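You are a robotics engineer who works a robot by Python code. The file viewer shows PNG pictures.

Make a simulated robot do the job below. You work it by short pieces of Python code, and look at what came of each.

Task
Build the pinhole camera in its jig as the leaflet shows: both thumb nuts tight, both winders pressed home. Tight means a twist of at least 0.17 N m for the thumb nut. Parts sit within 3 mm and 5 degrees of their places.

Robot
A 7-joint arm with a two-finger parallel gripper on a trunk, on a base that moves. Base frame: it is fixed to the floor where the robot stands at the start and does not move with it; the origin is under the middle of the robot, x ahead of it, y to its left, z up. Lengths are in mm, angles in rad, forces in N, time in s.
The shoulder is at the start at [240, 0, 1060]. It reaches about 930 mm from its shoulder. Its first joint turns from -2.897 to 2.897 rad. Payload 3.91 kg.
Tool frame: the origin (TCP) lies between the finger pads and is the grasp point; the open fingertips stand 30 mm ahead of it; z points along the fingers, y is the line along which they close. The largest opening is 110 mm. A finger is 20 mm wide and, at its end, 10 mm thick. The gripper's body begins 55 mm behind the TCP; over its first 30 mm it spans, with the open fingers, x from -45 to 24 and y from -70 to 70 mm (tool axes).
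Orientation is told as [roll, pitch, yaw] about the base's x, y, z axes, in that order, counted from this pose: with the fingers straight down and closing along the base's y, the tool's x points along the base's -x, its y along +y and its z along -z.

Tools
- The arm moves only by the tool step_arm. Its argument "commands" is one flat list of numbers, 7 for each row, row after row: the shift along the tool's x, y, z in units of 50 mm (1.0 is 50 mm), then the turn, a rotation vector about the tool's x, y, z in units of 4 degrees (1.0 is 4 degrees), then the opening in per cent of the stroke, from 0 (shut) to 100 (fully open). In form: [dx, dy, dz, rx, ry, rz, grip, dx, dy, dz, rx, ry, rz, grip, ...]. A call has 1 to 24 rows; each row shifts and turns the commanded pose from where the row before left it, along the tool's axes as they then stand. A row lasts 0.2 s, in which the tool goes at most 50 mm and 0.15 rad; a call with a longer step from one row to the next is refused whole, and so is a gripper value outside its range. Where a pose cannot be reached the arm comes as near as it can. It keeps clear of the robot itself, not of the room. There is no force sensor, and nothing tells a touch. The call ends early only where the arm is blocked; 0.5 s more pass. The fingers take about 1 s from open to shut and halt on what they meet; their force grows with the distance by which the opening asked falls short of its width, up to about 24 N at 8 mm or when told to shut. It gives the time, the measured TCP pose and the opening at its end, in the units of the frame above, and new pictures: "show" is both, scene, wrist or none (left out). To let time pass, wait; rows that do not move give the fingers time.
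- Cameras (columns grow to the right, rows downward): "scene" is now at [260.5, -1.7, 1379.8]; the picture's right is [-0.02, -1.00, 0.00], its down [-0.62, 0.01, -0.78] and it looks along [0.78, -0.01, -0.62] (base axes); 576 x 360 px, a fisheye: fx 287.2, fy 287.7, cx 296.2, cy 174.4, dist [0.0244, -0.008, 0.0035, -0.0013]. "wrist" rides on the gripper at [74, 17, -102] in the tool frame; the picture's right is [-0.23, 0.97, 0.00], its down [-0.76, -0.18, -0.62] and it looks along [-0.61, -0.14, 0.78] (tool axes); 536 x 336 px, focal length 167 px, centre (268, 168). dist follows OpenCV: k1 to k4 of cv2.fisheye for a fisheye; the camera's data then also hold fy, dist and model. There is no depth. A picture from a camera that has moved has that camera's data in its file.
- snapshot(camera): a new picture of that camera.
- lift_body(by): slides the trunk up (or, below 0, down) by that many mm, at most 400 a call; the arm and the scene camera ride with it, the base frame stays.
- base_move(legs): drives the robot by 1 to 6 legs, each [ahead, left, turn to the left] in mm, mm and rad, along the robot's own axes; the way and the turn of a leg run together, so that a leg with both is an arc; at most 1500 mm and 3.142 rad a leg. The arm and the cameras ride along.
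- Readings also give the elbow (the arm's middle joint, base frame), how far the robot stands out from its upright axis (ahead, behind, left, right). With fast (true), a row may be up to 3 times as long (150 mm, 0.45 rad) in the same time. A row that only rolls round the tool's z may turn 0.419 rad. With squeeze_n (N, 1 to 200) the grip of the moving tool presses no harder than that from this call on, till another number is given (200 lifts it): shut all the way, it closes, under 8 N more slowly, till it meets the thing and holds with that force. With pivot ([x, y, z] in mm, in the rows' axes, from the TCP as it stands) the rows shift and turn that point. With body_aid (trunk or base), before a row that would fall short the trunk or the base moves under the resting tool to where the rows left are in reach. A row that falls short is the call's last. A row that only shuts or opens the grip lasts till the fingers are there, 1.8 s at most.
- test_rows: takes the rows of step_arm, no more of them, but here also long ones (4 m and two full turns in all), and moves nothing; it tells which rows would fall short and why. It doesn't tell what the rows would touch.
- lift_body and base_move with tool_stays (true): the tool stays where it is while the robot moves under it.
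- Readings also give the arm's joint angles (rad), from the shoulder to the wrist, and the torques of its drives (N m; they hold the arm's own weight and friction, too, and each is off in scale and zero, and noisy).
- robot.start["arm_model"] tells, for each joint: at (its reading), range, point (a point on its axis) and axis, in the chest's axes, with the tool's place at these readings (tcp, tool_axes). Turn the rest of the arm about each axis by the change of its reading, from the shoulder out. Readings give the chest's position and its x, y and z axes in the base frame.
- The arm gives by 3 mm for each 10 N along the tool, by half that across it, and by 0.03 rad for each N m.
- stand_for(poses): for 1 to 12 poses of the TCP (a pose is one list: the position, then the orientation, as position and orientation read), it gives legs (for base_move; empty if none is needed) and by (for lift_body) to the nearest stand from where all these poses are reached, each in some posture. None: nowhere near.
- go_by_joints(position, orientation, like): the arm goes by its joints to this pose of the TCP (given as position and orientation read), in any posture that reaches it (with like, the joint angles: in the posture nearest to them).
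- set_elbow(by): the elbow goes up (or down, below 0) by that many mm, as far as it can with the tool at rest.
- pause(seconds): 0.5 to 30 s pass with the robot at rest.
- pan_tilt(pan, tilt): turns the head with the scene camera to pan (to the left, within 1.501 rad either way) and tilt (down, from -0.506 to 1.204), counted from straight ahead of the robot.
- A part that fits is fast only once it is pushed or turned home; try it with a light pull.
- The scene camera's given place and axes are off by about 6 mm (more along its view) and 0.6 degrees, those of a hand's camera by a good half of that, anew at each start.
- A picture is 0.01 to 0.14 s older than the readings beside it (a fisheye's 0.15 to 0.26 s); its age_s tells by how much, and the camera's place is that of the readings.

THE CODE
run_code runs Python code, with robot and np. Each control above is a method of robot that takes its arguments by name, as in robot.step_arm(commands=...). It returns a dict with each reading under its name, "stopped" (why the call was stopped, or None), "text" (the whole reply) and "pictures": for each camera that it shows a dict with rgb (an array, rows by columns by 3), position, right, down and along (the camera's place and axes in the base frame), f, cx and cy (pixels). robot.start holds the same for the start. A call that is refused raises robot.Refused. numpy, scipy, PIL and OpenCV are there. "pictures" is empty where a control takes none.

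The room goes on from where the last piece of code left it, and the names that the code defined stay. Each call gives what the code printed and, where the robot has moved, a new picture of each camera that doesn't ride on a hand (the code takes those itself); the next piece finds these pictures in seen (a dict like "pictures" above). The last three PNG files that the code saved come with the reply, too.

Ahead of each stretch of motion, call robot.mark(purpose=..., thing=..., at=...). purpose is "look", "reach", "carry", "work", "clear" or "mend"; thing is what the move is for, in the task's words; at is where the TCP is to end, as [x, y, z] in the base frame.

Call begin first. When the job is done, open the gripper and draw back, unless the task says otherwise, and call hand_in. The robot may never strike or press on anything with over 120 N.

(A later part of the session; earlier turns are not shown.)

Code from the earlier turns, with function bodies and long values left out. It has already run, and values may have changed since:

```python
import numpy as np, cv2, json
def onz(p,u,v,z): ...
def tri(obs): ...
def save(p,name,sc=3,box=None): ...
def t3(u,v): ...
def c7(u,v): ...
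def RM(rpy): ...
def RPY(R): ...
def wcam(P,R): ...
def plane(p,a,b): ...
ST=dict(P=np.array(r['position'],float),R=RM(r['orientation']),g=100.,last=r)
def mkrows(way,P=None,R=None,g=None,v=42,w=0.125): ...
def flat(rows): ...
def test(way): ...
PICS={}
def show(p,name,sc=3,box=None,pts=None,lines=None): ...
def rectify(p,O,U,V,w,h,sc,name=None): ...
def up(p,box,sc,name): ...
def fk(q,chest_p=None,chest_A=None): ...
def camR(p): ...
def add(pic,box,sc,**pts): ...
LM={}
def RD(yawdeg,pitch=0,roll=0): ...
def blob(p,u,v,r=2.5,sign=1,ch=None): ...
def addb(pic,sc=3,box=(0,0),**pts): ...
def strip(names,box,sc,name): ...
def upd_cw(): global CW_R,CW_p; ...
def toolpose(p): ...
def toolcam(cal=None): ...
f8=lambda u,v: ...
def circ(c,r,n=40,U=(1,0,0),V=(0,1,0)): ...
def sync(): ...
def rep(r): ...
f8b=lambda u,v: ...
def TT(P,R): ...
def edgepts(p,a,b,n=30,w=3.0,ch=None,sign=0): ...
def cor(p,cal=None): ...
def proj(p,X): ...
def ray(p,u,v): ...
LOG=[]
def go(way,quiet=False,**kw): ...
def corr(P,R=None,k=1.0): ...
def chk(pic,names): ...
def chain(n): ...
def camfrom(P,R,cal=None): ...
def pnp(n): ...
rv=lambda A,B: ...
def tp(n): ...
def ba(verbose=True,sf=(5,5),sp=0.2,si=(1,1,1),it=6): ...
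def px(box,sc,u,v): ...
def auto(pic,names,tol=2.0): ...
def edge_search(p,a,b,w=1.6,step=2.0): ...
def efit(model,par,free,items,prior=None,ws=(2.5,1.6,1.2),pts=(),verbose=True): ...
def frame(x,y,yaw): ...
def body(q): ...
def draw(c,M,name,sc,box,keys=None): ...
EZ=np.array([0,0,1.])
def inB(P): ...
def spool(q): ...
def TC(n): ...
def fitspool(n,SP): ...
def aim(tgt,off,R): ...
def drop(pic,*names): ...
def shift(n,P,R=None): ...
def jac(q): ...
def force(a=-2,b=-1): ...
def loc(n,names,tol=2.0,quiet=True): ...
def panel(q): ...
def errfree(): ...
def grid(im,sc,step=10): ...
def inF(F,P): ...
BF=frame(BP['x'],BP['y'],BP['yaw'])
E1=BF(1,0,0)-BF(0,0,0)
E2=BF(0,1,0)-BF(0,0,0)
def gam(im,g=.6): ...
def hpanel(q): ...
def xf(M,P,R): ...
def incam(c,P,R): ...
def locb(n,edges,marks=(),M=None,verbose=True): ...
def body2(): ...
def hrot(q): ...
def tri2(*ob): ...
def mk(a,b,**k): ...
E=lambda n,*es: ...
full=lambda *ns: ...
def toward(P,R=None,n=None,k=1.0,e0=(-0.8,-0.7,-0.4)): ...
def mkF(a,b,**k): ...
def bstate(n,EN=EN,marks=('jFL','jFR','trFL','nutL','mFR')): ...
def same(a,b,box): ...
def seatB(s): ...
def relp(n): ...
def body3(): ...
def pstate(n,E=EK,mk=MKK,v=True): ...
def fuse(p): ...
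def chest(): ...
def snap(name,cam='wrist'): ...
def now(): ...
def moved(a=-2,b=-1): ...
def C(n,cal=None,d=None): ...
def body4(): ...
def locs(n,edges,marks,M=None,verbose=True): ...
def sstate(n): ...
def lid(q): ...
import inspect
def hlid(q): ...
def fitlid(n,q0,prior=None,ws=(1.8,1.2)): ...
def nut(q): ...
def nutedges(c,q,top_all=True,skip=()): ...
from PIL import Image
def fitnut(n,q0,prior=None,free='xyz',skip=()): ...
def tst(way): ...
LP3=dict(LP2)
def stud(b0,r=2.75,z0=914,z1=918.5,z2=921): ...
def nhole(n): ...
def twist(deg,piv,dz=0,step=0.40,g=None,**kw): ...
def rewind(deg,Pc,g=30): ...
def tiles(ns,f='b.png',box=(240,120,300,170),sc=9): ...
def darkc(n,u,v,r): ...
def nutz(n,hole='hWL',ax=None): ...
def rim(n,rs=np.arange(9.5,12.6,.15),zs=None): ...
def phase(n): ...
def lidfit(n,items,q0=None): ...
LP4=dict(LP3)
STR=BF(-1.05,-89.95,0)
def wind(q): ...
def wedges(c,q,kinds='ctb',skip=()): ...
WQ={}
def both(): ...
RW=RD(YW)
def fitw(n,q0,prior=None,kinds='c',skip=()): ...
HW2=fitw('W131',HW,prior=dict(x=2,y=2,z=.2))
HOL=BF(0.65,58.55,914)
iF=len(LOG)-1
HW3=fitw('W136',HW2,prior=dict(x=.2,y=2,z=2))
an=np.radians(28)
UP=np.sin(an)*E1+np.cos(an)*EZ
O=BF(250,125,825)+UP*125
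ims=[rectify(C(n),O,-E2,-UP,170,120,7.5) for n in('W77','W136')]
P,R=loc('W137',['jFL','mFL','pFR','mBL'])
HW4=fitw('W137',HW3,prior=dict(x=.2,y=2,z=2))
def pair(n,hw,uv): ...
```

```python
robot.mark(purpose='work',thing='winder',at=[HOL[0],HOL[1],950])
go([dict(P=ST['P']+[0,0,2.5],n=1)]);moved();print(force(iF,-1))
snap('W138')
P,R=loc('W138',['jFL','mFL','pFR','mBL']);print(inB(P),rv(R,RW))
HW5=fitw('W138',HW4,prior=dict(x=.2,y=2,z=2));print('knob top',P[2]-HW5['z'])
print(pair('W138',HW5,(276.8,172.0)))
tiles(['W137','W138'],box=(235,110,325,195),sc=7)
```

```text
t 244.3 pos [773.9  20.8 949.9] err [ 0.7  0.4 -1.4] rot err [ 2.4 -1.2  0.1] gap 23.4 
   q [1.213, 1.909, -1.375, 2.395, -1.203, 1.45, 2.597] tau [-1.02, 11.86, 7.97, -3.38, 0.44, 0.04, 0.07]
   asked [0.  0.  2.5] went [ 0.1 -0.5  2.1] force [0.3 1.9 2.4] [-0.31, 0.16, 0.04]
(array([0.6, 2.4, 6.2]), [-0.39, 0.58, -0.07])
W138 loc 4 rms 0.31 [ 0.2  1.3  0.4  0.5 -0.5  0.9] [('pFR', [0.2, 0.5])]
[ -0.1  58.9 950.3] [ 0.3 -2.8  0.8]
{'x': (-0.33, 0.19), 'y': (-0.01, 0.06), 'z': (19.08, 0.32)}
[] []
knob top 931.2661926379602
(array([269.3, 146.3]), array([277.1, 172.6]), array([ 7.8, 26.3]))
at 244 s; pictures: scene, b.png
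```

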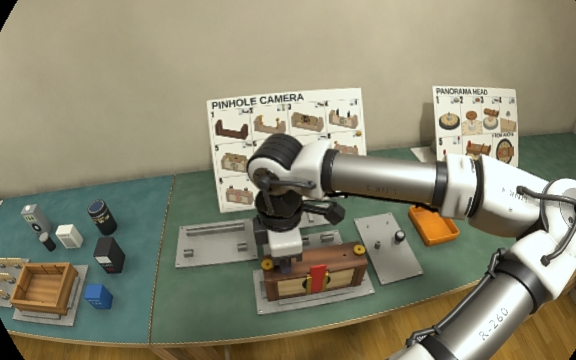

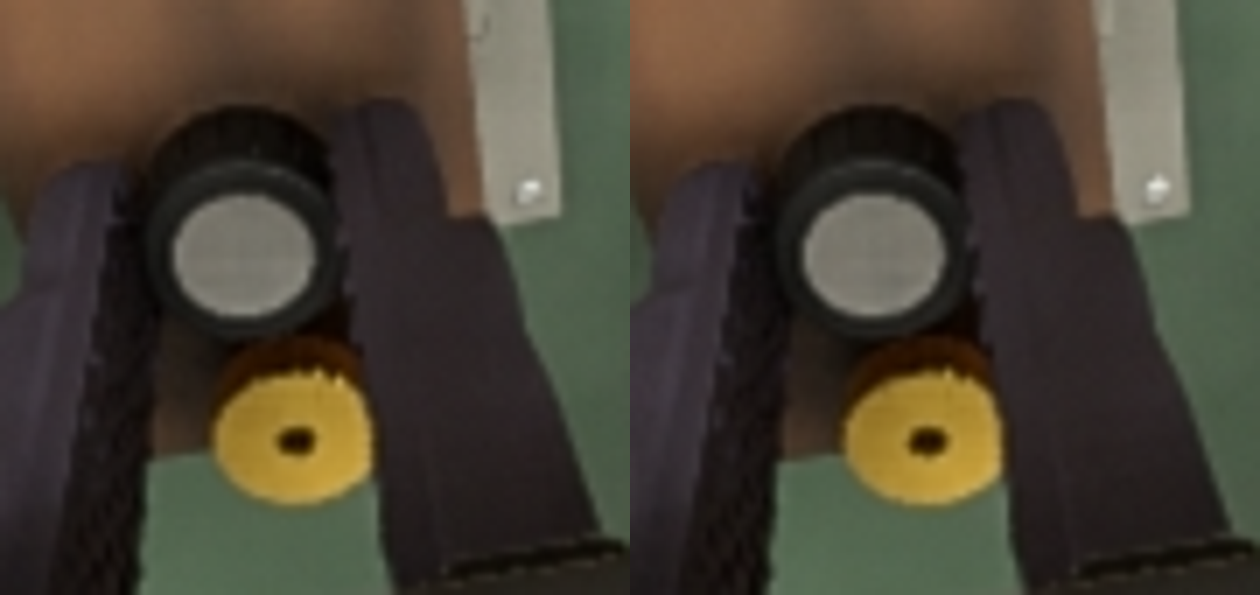

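```python
robot.mark(purpose='clear',thing='winder',at=[HOL[0],HOL[1],985])
P1=ST['P']+[0,0,-4.8]
go([dict(P=P1,n=2),dict(g=34,n=1),dict(P=P1+[0,0,38],g=34,v=20)],quiet=True)
wr=np.array([882.7,-250.1,0])
hov=wr+[-1.2,-1.2,904]
way2=[dict(P=BF(12,-90,985),g=34,v=50),dict(P=BF(48,-200,945),g=34,v=42),dict(P=hov+[0,0,12],g=34,v=45),dict(P=hov,g=34,v=12)]
test(way2)
robot.mark(purpose='reach',thing='winder',at=[wr[0],wr[1],880])
go(way2)
snap('W139');snap('S139','scene')
LT=['jFR','jBR','trFL','trBL','trFR'];P,R=loc('W139',LT);print(P,rv(R,RW))
c=C('W139');q=efit(wind,WQ['wiR'],['x','y'],wedges(c,WQ['wiR'],'c'),ws=(2,1.3));WR=q
draw(c,wind(q),'b.png',2.5,(0,0,536,336))
show(PICS['S139'],'a.png',6,(250,200,430,320))
```

```text
8 rows every row is in reach
t 248.4 pos [ 880.  -249.3  902.6] err [-1.5  2.  -1.4] rot err [-1.2  2.  -0.7] gap 37.4 
   q [1.468, 1.676, -1.541, 1.841, -1.464, 1.574, 1.78] tau [-0.33, 16.65, 9.03, -0.83, -0.17, -0.03, 0.08]
W139 loc 4 rms 0.26 [ 1.5 -0.1  1.2  0.2 -0.1 -0.4] [('jBR', [-0.6, 0.3])]
[ 881.5 -249.4  903.8] [-3.5  0.9 -1.3]
{'x': (883.42, 0.06), 'y': (-249.77, 0.06)}
[] []
at 248 s; pictures: scene, b.png, a.png
```

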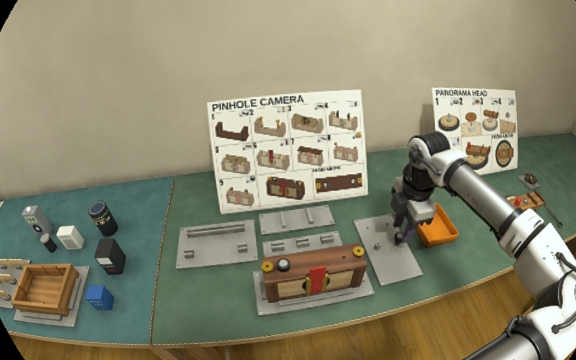

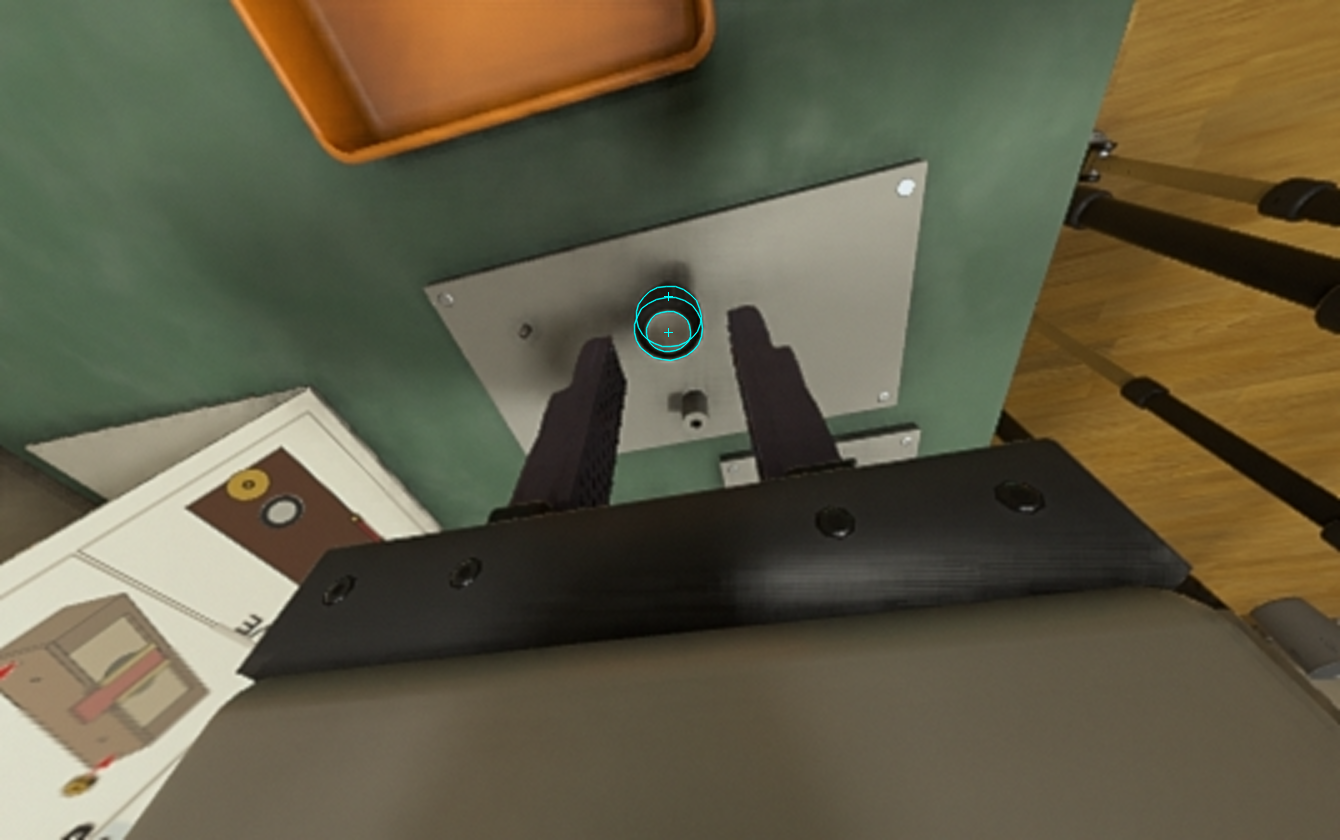

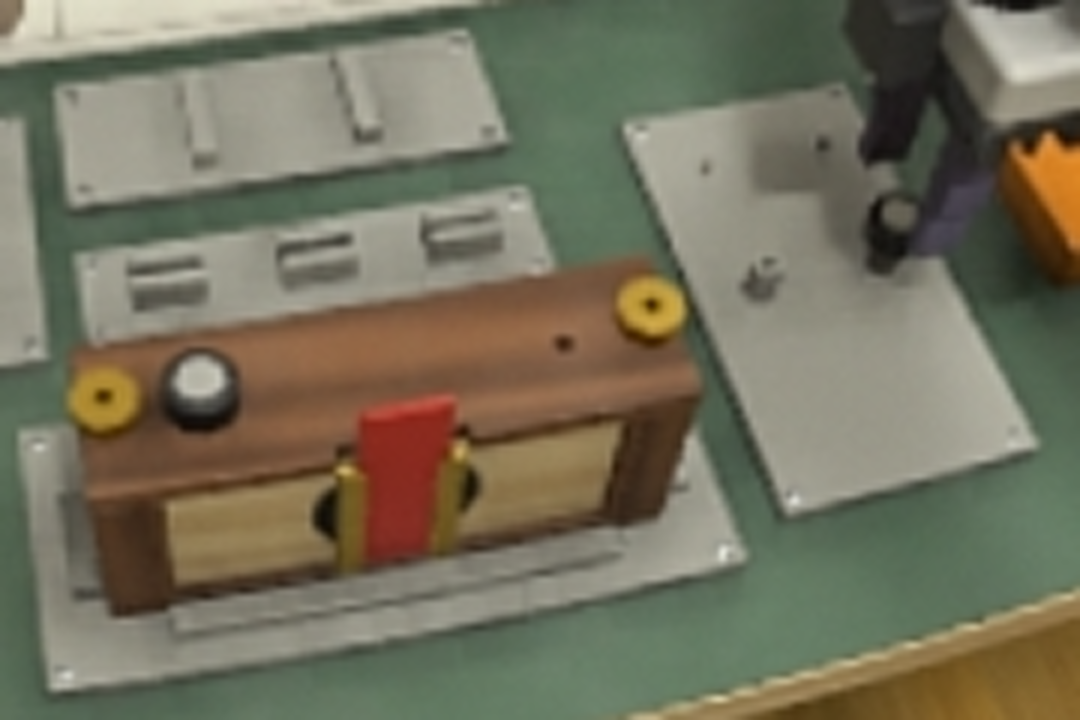

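```python
tg=np.array([WR['x'],WR['y'],880.8])
d=toward(tg,RW,'W139',k=0.6,e0=(1.6,1.0,0.6))
print(d['P']-tg)
robot.mark(purpose='reach',thing='winder',at=tg.tolist())
go([dict(P=d['P']+[0,0,7],R=d['R'],g=30,v=17),dict(P=d['P'],g=30,v=7)])
snap('W140');P,R=loc('W140',LT);print(P,P-tg,rv(R,RW))
o=R.T@(np.array([WR['x'],WR['y'],861.3])-P);print(o)
HW=fitw('W140',dict(WQ['wiR'],x=o[0],y=o[1],z=o[2],s=1.,r=12.2,h=14.6))
draw(TC('W140'),wind(HW),'b.png',9,(215,100,325,190))
```

```text
[-0.6 -1.5 -0.1]
t 249.2 pos [ 881.6 -249.5  880.4] err [-1.2  1.8 -0.3] rot err [-3.7  1.2 -0.4] gap 33.4 
   q [1.464, 1.649, -1.578, 1.843, -1.499, 1.545, 1.782] tau [-0.93, 15.84, 8.61, -0.87, -0.22, -0.07, 0.08]
W140 loc 2 rms 0.56 [ 0.6  0.1  0.7  0.1  0.1 -0.6] [('trFL', [-0.5, 1.0])]
[ 882.2 -249.5  881.1] [-1.2  0.3  0.3] [-2.9  0.6 -1.2]
[ 0.4 -1.2 19.8]
{'x': (0.76, 0.19), 'y': (-0.7, 0.06), 'z': (19.56, 0.31)}
[] []
at 249 s; pictures: scene, b.png
```

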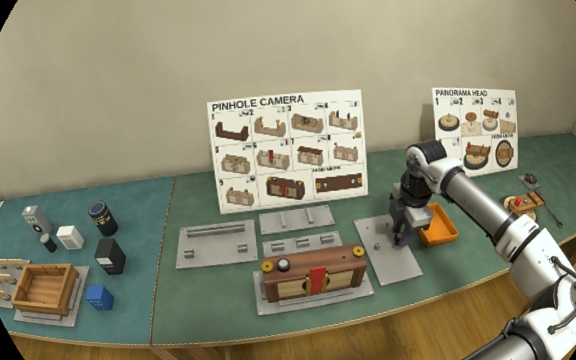

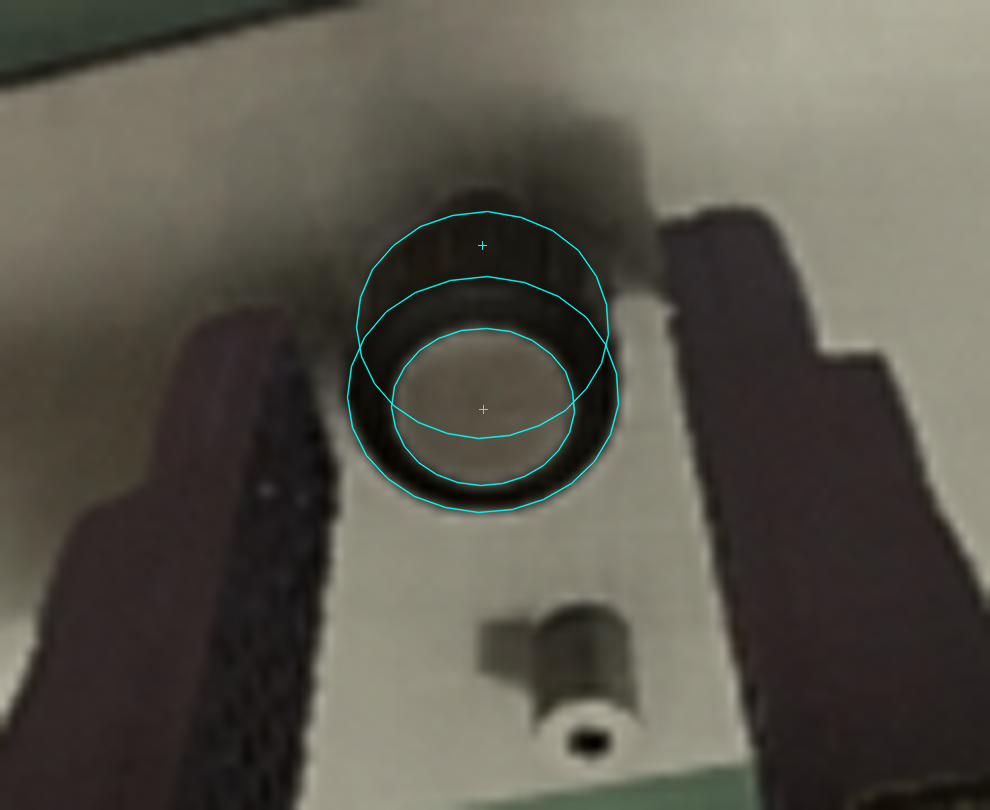

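```python
robot.mark(purpose='reach',thing='winder',at=tg.tolist())
r=go([dict(g=0,n=1)]);assert 21.5<r['finger_gap']<24.5
P0=ST['P'].copy();hR=LM['hWR'].copy();LM.pop('wiR')
hov=np.array([hR[0],hR[1],983])+[0,-1.0,0.6]
way=[dict(P=P0+[0,0,12],v=12),dict(P=P0+[0,0,34],v=22),dict(P=BF(48,-200,960),v=55,n=2),dict(P=BF(18,-125,998),v=45),dict(P=BF(2,-72,996),v=30),dict(P=hov,v=18)]
test(way)
robot.mark(purpose='carry',thing='winder',at=[hR[0],hR[1],948])
go(way)
snap('W141')
LR=['jFR','jBR','trFL','mFR','mBR','jFL'];P,R=loc('W141',LR);print(inB(P),rv(R,RW))
HW2=fitw('W141',dict(HW,y=0),prior=dict(x=2,y=2,z=.2))
c=C('W141')
draw(c,{**lid(LP4),**xf(wind(HW2),P,R),'h':hR},'b.png',6,(170,20,370,200))
bx=(256,108,284,132);show(PICS['W141'],'c.png',30,bx)
```

```text
t 249.7 pos [ 881.6 -249.5  880.3] err [-1.2  1.8 -0.4] rot err [-3.7  1.2 -0.4] gap 23.4 
   q [1.464, 1.649, -1.578, 1.843, -1.499, 1.545, 1.782] tau [-0.47, 16.28, 8.9, -0.86, -0.13, 0.0, 0.04]
9 rows every row is in reach
t 252.0 pos [796.1 -94.6 982.9] err [ 1.8  2.3 -0.7] rot err [ 0.3 -1.9 -0.4] gap 23.4 
   q [1.475, 1.843, -1.307, 2.257, -1.196, 1.592, 2.229] tau [-0.25, 11.53, 7.46, -3.24, -0.05, 0.04, 0.0]
W141 loc 4 rms 0.20 [-0.   0.5  0.7  0.2 -0.2  0.1] []
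[  1.6 -59.3 983.6] [ 1.3 -2.8 -0.5]
{'x': (0.86, 0.21), 'y': (-0.26, 0.07), 'z': (19.26, 0.35)}
[] []
at 252 s; pictures: scene, b.png, c.png
```

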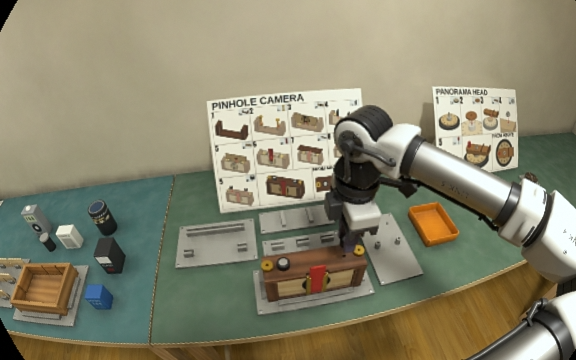

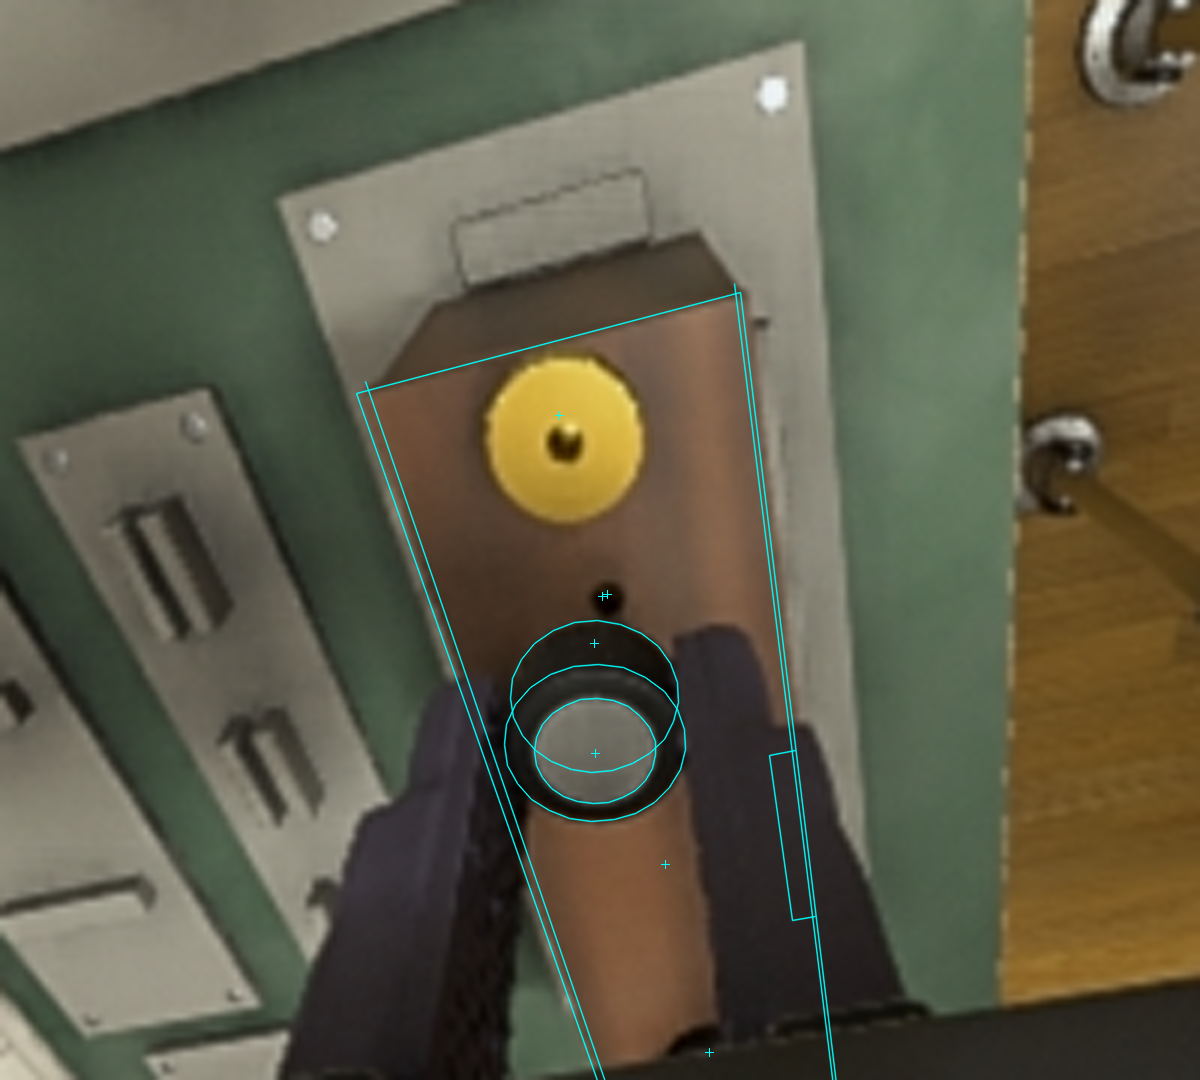

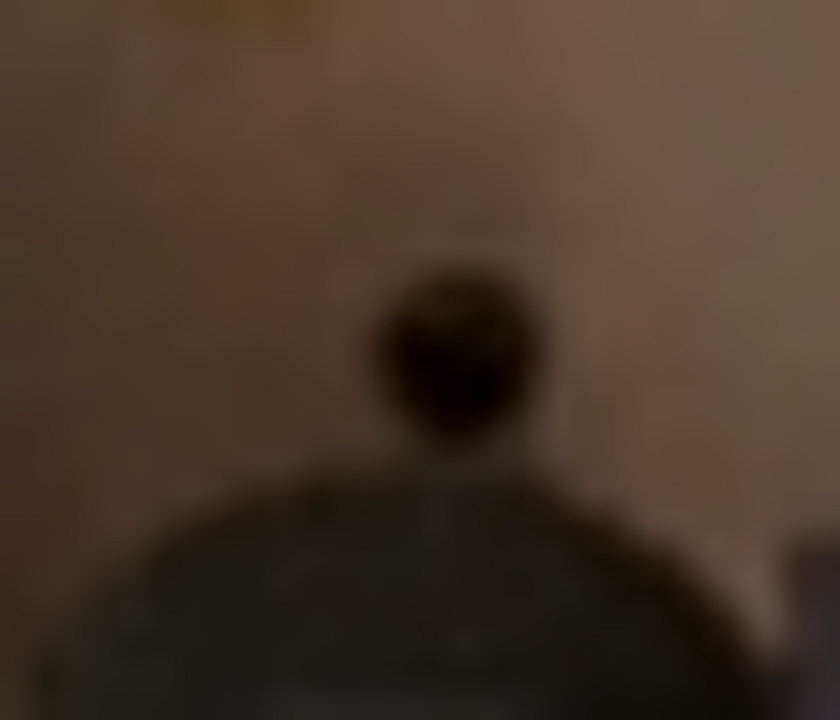

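```python
HOR=onz(c,*px(bx,30,460,352),914.0);offW=np.array([HW2['x'],HW2['y'],HW2['z']+33.7]);print('hole',inB(HOR),'tip',inB(P+R@offW))
def nutR(n):
    c=C(n);q=dict(x=STR[0],y=STR[1],z=926.2,r=11,h=8.2);q=efit(nut,q,['x','y'],[e for e in nutedges(c,q) if e[1][0]=='t'],ws=(2.5,1.5,1.2),verbose=False);return np.array([q['x'],q['y'],914.])
N0=nutR('W141');print('nut',inB(N0))
robot.mark(purpose='carry',thing='winder',at=[HOR[0],HOR[1],948])
tg=aim([HOR[0],HOR[1],917]+0.25*E2,offW,RW);d=toward(tg,RW,'W141',k=0.6,e0=(1.2,1.0,0.6))
print(inB(d['P'])-inB(ST['P']))
go([dict(P=d['P'],R=d['R'],v=7)]);moved()
snap('W142');P,R=loc('W142',LR);N1=nutR('W142');print(inB(P),rv(R,RW),'tip',inB(P+R@offW),'hole',inB(HOR+N1-N0))
tiles(['W141','W142'],box=(235,70,305,165),sc=8)
```

```text
hole [ -0.4 -59.9 914. ] tip [  2.1 -60.1 930.6]
nut [ -0.4 -89.3 914. ]
[ -1.9   1.1 -13.9]
t 253.0 pos [792.7 -95.4 968.9] err [ 0.5  0.7 -0.9] rot err [ 0.5 -2.8 -0.2] gap 23.4 
   q [1.484, 1.829, -1.337, 2.281, -1.225, 1.573, 2.234] tau [-0.33, 11.85, 7.2, -2.64, -0.15, -0.04, 0.04]
   asked [ -1.9   1.1 -13.9] went [ -3.6  -0.2 -14. ] force [-0.6  1.1 -1.4] [-0.21, -0.27, -0.04]
W142 loc 4 rms 0.29 [ 0.1  0.8  0.9  0.3 -0.2  1. ] [('mFR', [0.0, 0.5])]
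[ -1.8 -59.2 969.7] [ 0.8 -1.8  0.2] tip [ -1.4 -60.1 916.8] hole [ -0.5 -59.9 914. ]
at 253 s; pictures: scene, b.png
```

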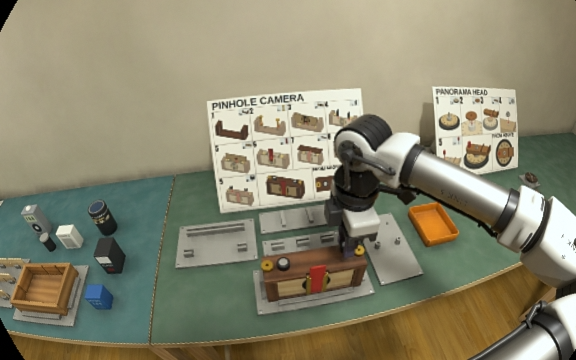

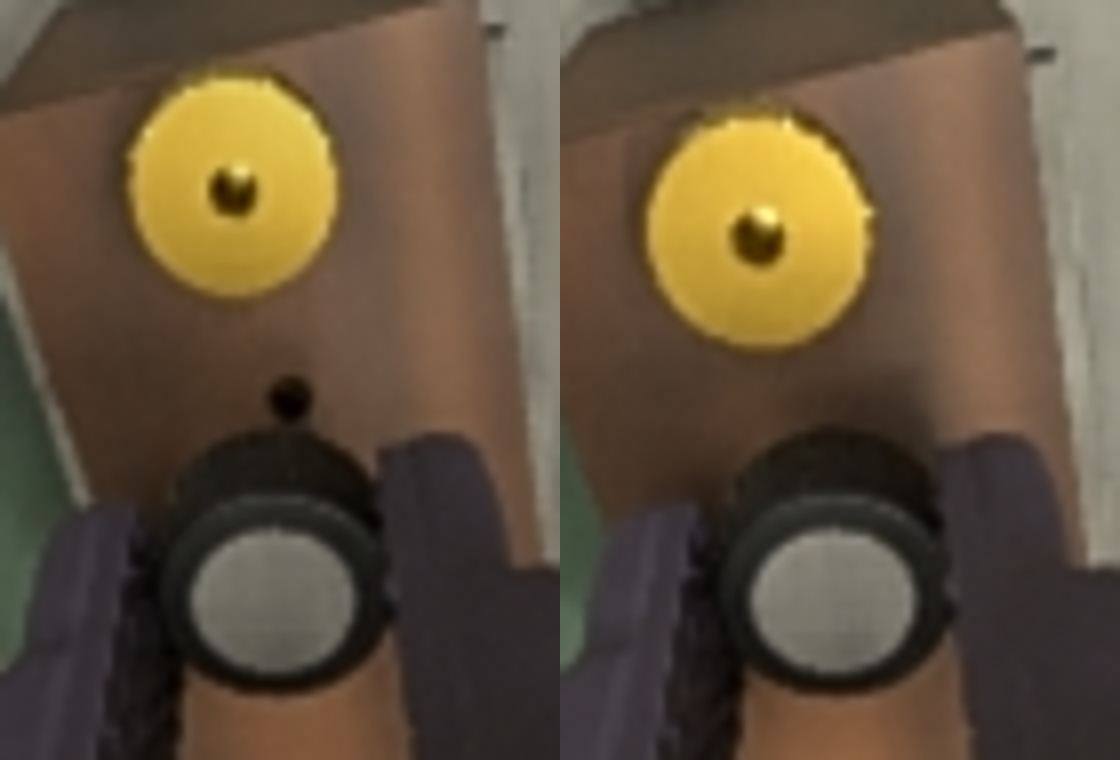

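```python
robot.mark(purpose='carry',thing='winder',at=[HOR[0],HOR[1],948])
P0=ST['P'].copy();iF=len(LOG)-1;dl=0.9*E1+0.4*E2
go([dict(P=P0+dl+[0,0,-1.5],n=1),dict(P=P0+dl+[0,0,-7.5],n=2)]);moved()
snap('W143');P,R=loc('W143',LR);N1=nutR('W143');print(inB(P),rv(R,RW),'tip',inB(P+R@offW),'hole',inB(HOR+N1-N0))
HW3=fitw('W143',HW2,prior=dict(x=2,y=2,z=.2))
tiles(['W142','W143'],box=(235,70,305,165),sc=8)
```

```text
t 253.9 pos [793.4 -94.9 962.5] err [0.4 0.6 0.3] rot err [ 0.9 -1.6  0.5] gap 23.4 
   q [1.48, 1.824, -1.353, 2.285, -1.237, 1.564, 2.236] tau [-0.52, 11.79, 7.3, -2.46, -0.22, -0.06, 0.06]
   asked [ 0.9  0.4 -7.5] went [ 0.9  0.4 -6.3] force [-0.   0.5 -0.2] [-0.13, -0.09, -0.02]
W143 loc 4 rms 0.27 [ 0.4  0.3  1.2  0.1 -0.5  0. ] [('mFR', [0.1, 0.5]), ('mBR', [-0.5, -0.1])]
[ -0.7 -59.4 963.8] [ 1.  -0.8 -0.1] tip [ -0.4 -60.2 910.8] hole [ -0.3 -59.9 914. ]
{'x': (0.97, 0.16), 'y': (-0.23, 0.06), 'z': (19.07, 0.27)}
[] []
at 254 s; pictures: scene, b.png
```

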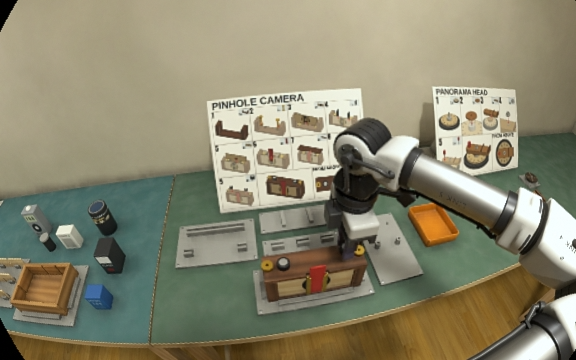

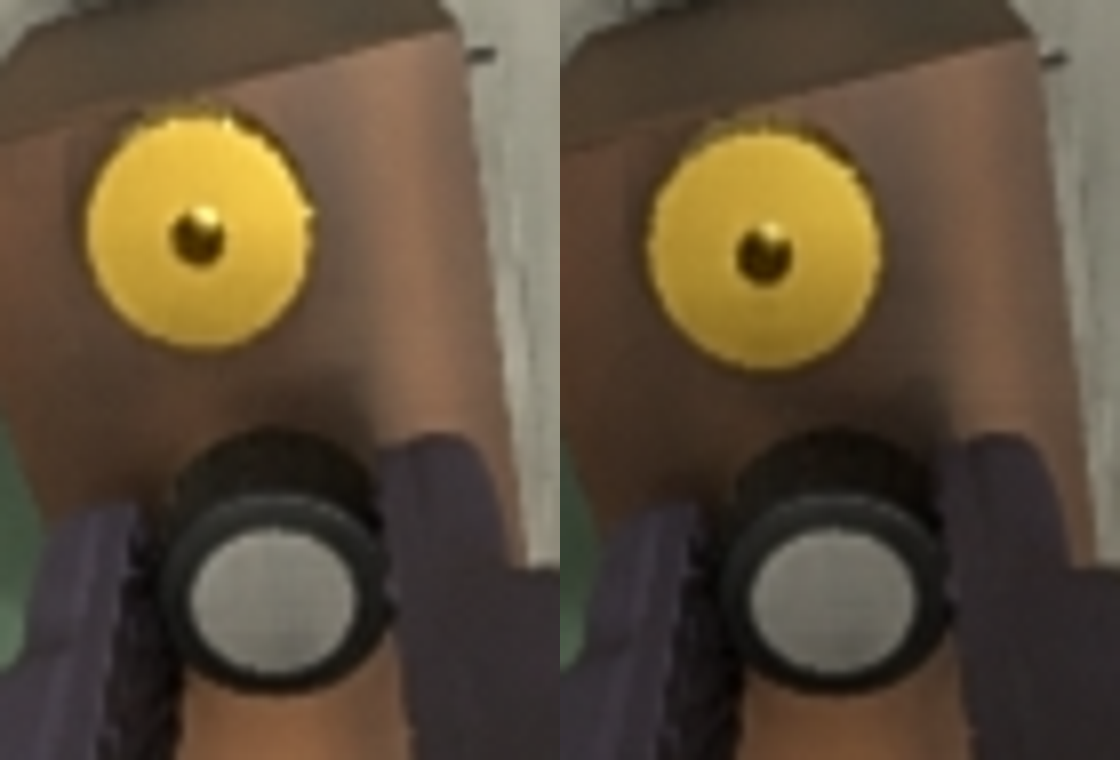

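```python
robot.mark(purpose='work',thing='winder',at=[HOR[0],HOR[1],948])
go([dict(P=ST['P']+0.3*E2+[0,0,-10],n=3)]);moved()
lag=LOG[-1]['P'][2]-LOG[-1]['cP'][2];snap('W144');iF=len(LOG)-1
if lag<1.8:
    go([dict(P=ST['P']+[0,0,-11.5],n=4)]);moved()
snap('W145')
for n in('W144','W145'):
    P,R=loc(n,LR);hw=fitw(n,HW2,prior=dict(x=.2,y=2,z=2));print(inB(P),'knob top',P[2]-hw['z'],'nut',inB(nutR(n)))
HW3=hw
tiles(['W144','W145'],box=(235,70,305,165),sc=8)
```

```text
t 254.8 pos [793.4 -95.2 952.8] err [0.5 0.  0.5] rot err [ 1.9 -2.5  0.2] gap 23.4 
   q [1.48, 1.813, -1.377, 2.293, -1.262, 1.55, 2.239] tau [-0.51, 12.17, 7.17, -2.34, -0.13, -0.04, 0.05]
   asked [  0.    0.3 -10. ] went [-0.1 -0.3 -9.8] force [-0.2  0.2  0.1] [-0.02, 0.03, 0.01]
t 255.8 pos [794.4 -94.8 946.9] err [1.4 0.5 6.1] rot err [-2.9 -5.3 -0.2] gap 23.4 
   q [1.475, 1.81, -1.396, 2.297, -1.281, 1.539, 2.244] tau [-0.28, 9.05, 0.74, 0.35, 0.21, 0.0, 0.06]
   asked [  0.    0.  -11.5] went [ 1.   0.3 -5.9] force [ -2.    0.5 -20.4] [0.17, -0.14, -0.01]
W144 loc 5 rms 0.68 [-0.1  0.4  0.4 -0.3 -0.4  2.6] [('jBR', [-0.7, -0.5]), ('mFR', [-0.0, 0.6]), ('jFL', [0.4, -1.8])]
{'x': (1.08, 0.22), 'y': (-0.19, 0.07), 'z': (18.87, 0.37)}
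[] []
[ -1.2 -59.6 953.1] knob top 934.2610758588901 nut [ -0.5 -89.2 914. ]
W145 loc 4 rms 0.36 [-0.5  0.6  1.2  0.2  0.   1.1] [('mBR', [0.5, 0.6])]
{'x': (1.0, 0.19), 'y': (-0.14, 0.07), 'z': (18.77, 0.33)}
[] []
[ -0.6 -59.  948.1] knob top 929.304367018207 nut [ -0.4 -89.  914. ]
at 256 s; pictures: scene, b.png
```

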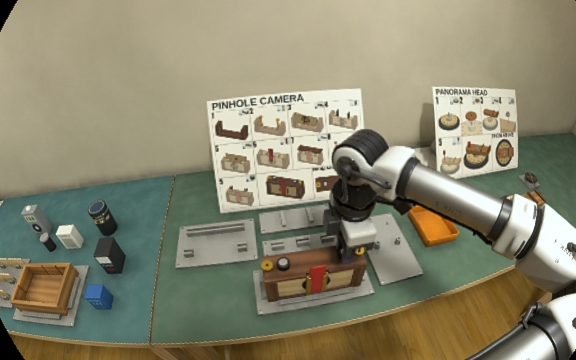

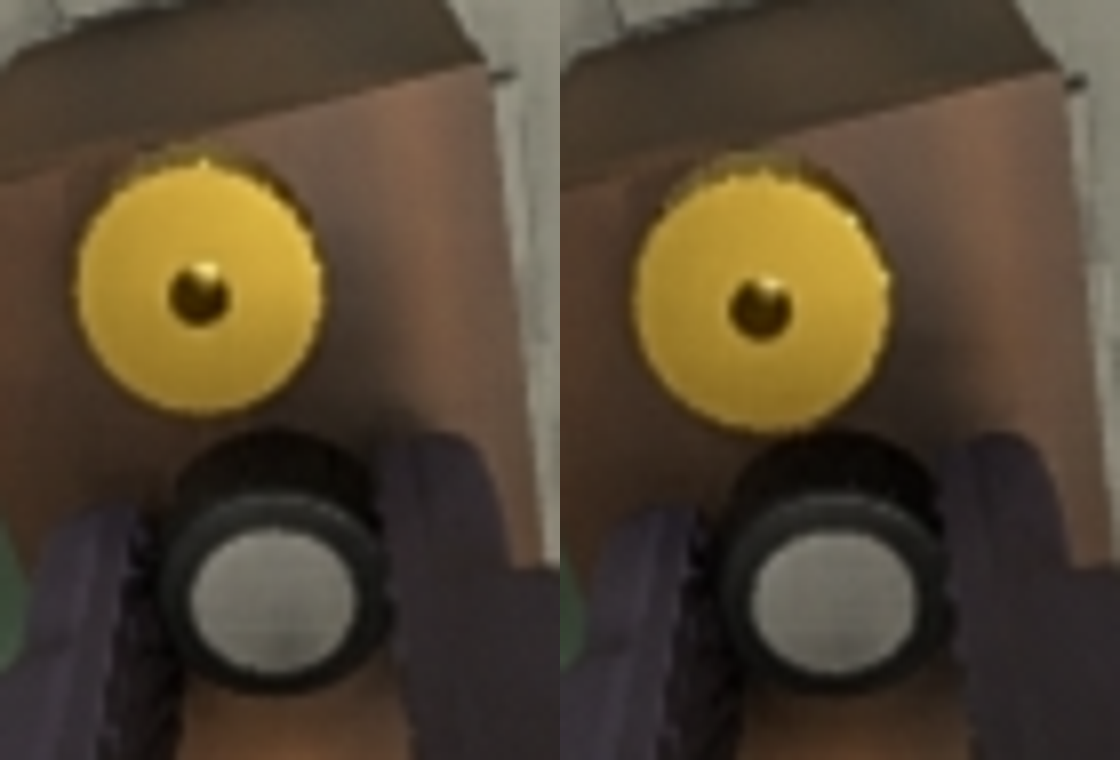

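```python
robot.mark(purpose='work',thing='winder',at=[HOR[0],HOR[1],950])
go([dict(P=ST['P']+[0,0,10.5],n=3)]);moved();print(force(iF,-1))
snap('W146');P,R=loc('W146',LR);hw=fitw('W146',HW3,prior=dict(x=.2,y=2,z=2));print(inB(P),'knob top',P[2]-hw['z'])
for n in('W144','W145','W146'):
    tc=TC(n);q=dict(x=30,y=0,z=22,r=11,h=8.2,s=1.);Pn,Rn=tp(n);o=Rn.T@(np.array([STR[0],STR[1],926.5])+0.6*E1+0.8*E2-Pn) if n!='W146' else o;q.update(x=o[0],y=o[1],z=o[2])
    q=efit(nut,q,['x','y','z'],[e for e in nutedges(tc,q) if e[1][0]=='t'],prior=dict(z=5),ws=(2.5,1.5,1.2),verbose=False);print(n,np.round([q[k] for k in 'xyz'],2),proj(tc,np.array([q[k] for k in 'xyz'])).round(2).tolist())
tiles(['W145','W146'],box=(235,70,305,165),sc=8)
```

```text
t 256.9 pos [793.4 -93.6 949. ] err [ 0.4  1.6 -2.2] rot err [-4.5 -2.5 -0.1] gap 23.4 
   q [1.475, 1.817, -1.388, 2.299, -1.271, 1.543, 2.248] tau [-0.87, 12.34, 8.43, -2.69, 0.35, 0.23, -0.03]
   asked [ 0.   0.  10.5] went [-0.8  1.3  2.2] force [ 1.5  0.  25.7] [-0.1, 0.54, 0.09]
(array([-0.3,  0.4,  5.2]), [0.08, 0.44, 0.08])
W146 loc 5 rms 0.44 [ 0.1  0.3  0.6 -0.1 -0.4  2.2] [('jFL', [1.1, -0.4])]
{'x': (0.9, 0.18), 'y': (-0.12, 0.06), 'z': (18.8, 0.31)}
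[] []
[ -0.8 -58.1 949.7] knob top 930.8689908007065
W144 [30.2 -0.3 25.3] [259.42, 106.55]
W145 [30.7  0.2 19.8] [259.72, 108.34]
W146 [30.8  0.3 19.2] [259.71, 108.51]
at 257 s; pictures: scene, b.png
```

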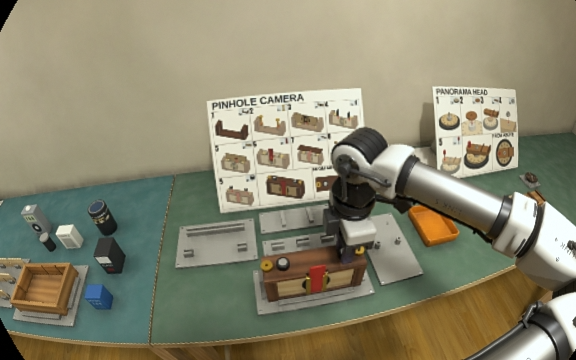

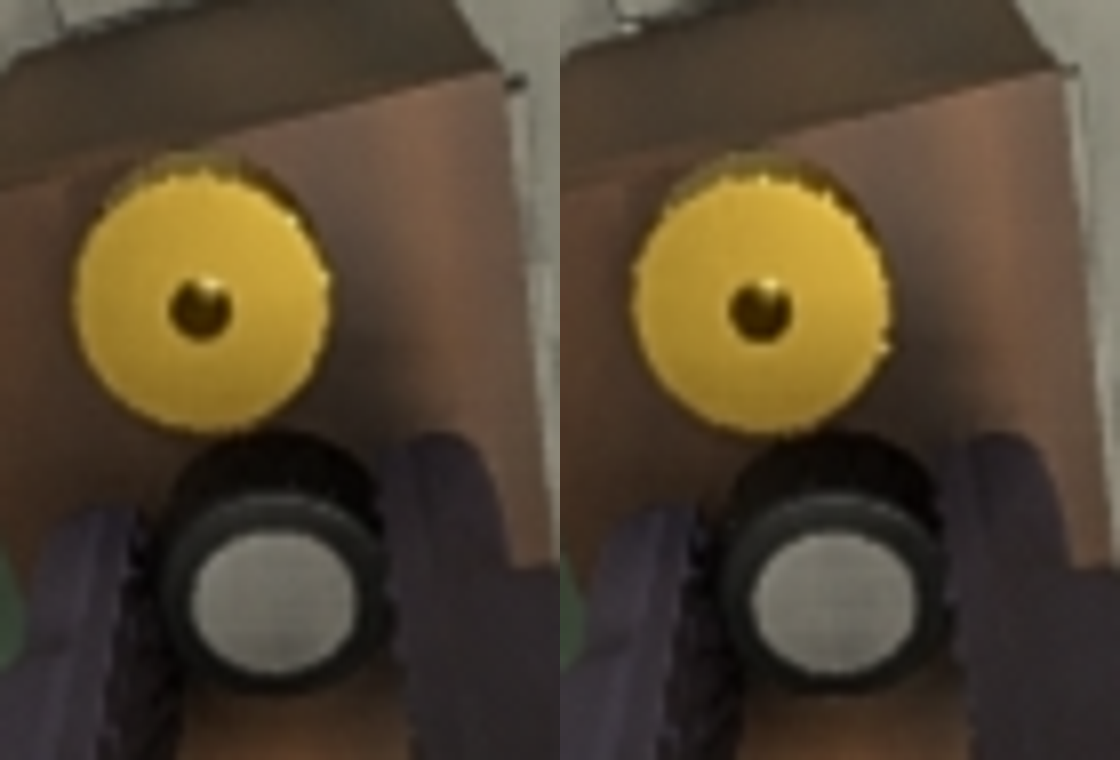

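```python
end=BF(-90,-200,1050)
robot.mark(purpose='clear',thing='winder',at=end.tolist())
P1=ST['P']+[0,0,-4.9]
way=[dict(P=P1,n=2),dict(g=36,n=1),dict(P=P1+[0,0,40],g=36,v=20),dict(P=BF(-25,-105,1025),g=100,v=35),dict(P=end,g=100,v=42)]
test(way)
go(way)
snap('W147');snap('S147','scene')
show(PICS['S147'],'a.png',8,(245,215,395,325))
show(PICS['W147'],'b.png',2.5)
show(PICS['S147'],'c.png',2.5)
```

```text
10 rows every row is in reach
t 259.8 pos [ 730.2 -248.2 1051.4] err [0.3 0.2 1.4] rot err [ 3.1 -2.6  0.8] gap 109.7 
   q [1.868, 1.826, -1.15, 2.108, -1.126, 1.782, 1.747] tau [-0.52, 12.84, 6.99, -2.9, -0.22, -0.03, 0.08]
at 260 s; pictures: scene, a.png, b.png, c.png
```

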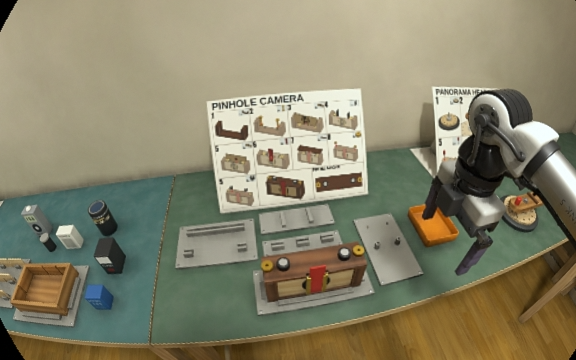

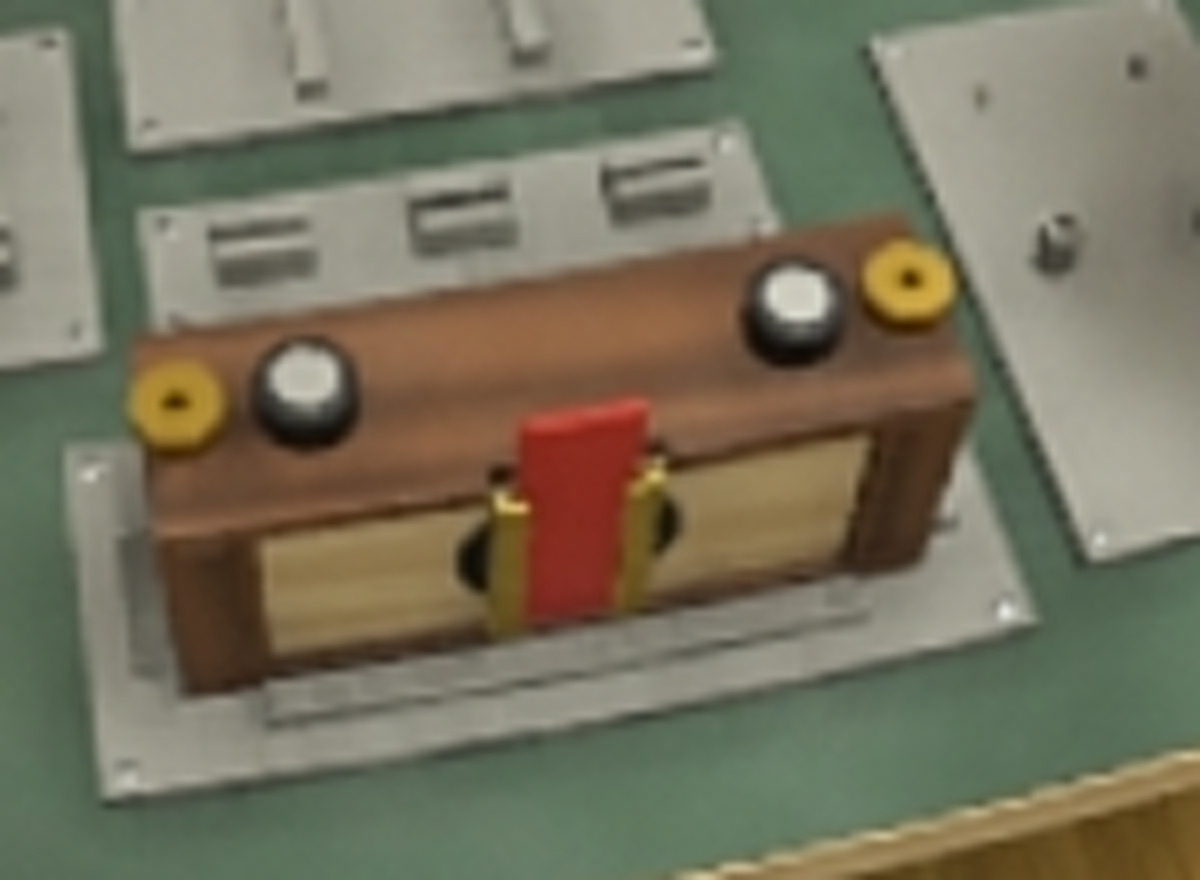

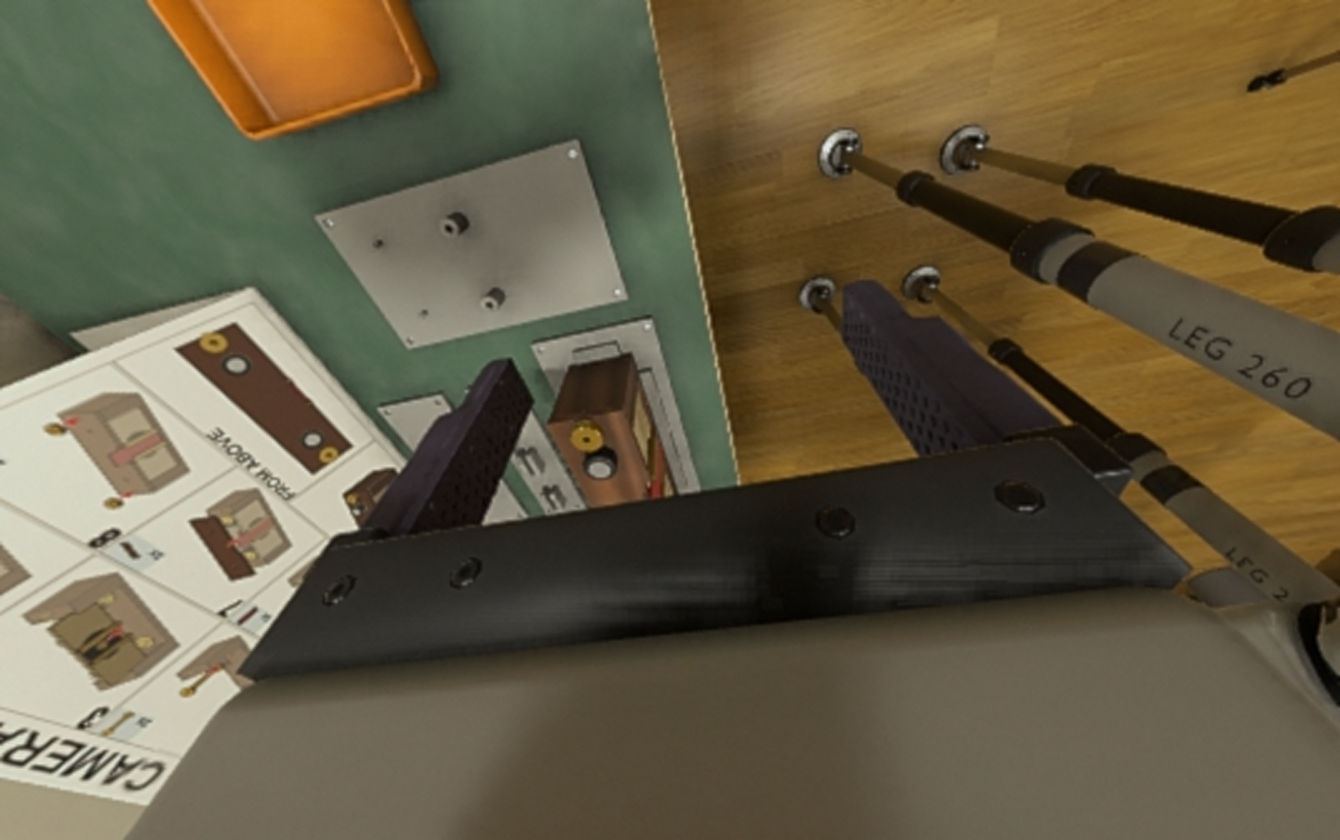

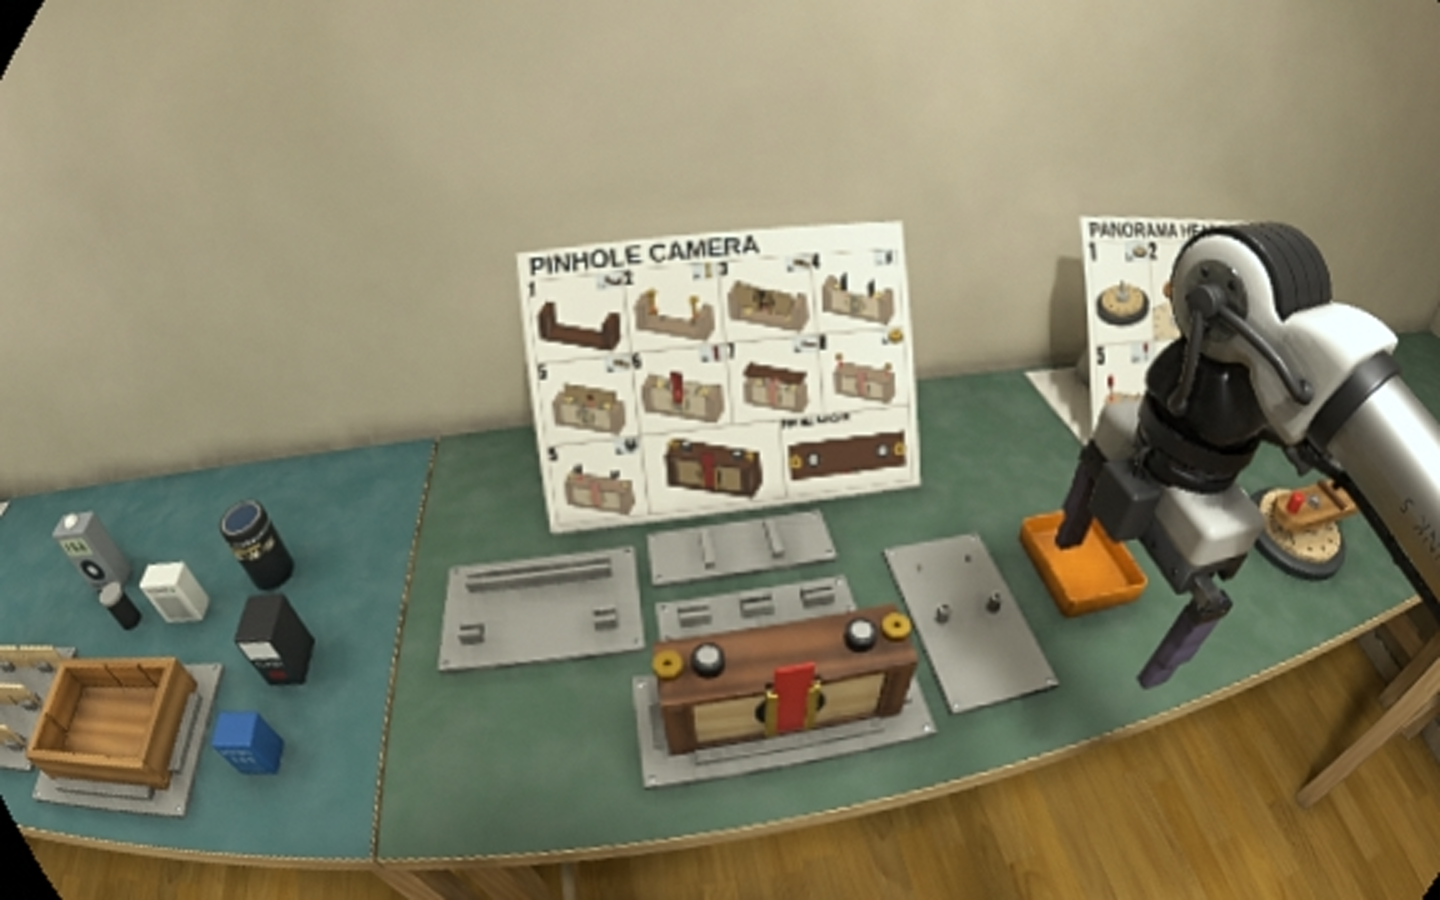

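```python
P,R=loc('W147',['jFR','jBR','trFL','trFR','trBL','mFR','mBR']);c=C('W147')
Lm=dict(LP3);o=BF(0,-0.4,0);Lm.update(x=o[0],y=o[1])
M={k:v for k,v in lid(Lm).items() if k in('front','back','right','left','notch')}
M['foot']=(BF(-29.3,-99.8,827.3),BF(29.3,-99.8,827.3));M['fv']=(BF(-29.3,-99.8,827.3),BF(-29.3,-99.8,914))
M['sh']=(BF(-28,-15,934),BF(-28,15,934))
for s in(1,-1): M['n%d'%s]=BF(0,89.8*s,926.2);M['w%d'%s]=BF(0,60*s,928.7)
draw(c,M,'b.png',12,(205,122,290,205))
cs=cor(PICS['S147']);draw(cs,M,'a.png',8,(245,215,395,325))
```

```text
W147 loc 7 rms 0.70 [ 0.6  0.9  0.5  0.8 -0.7  0. ] [('mFR', [0.7, -2.0]), ('mBR', [-1.3, 0.4])]
at 260 s; pictures: b.png, a.png
```

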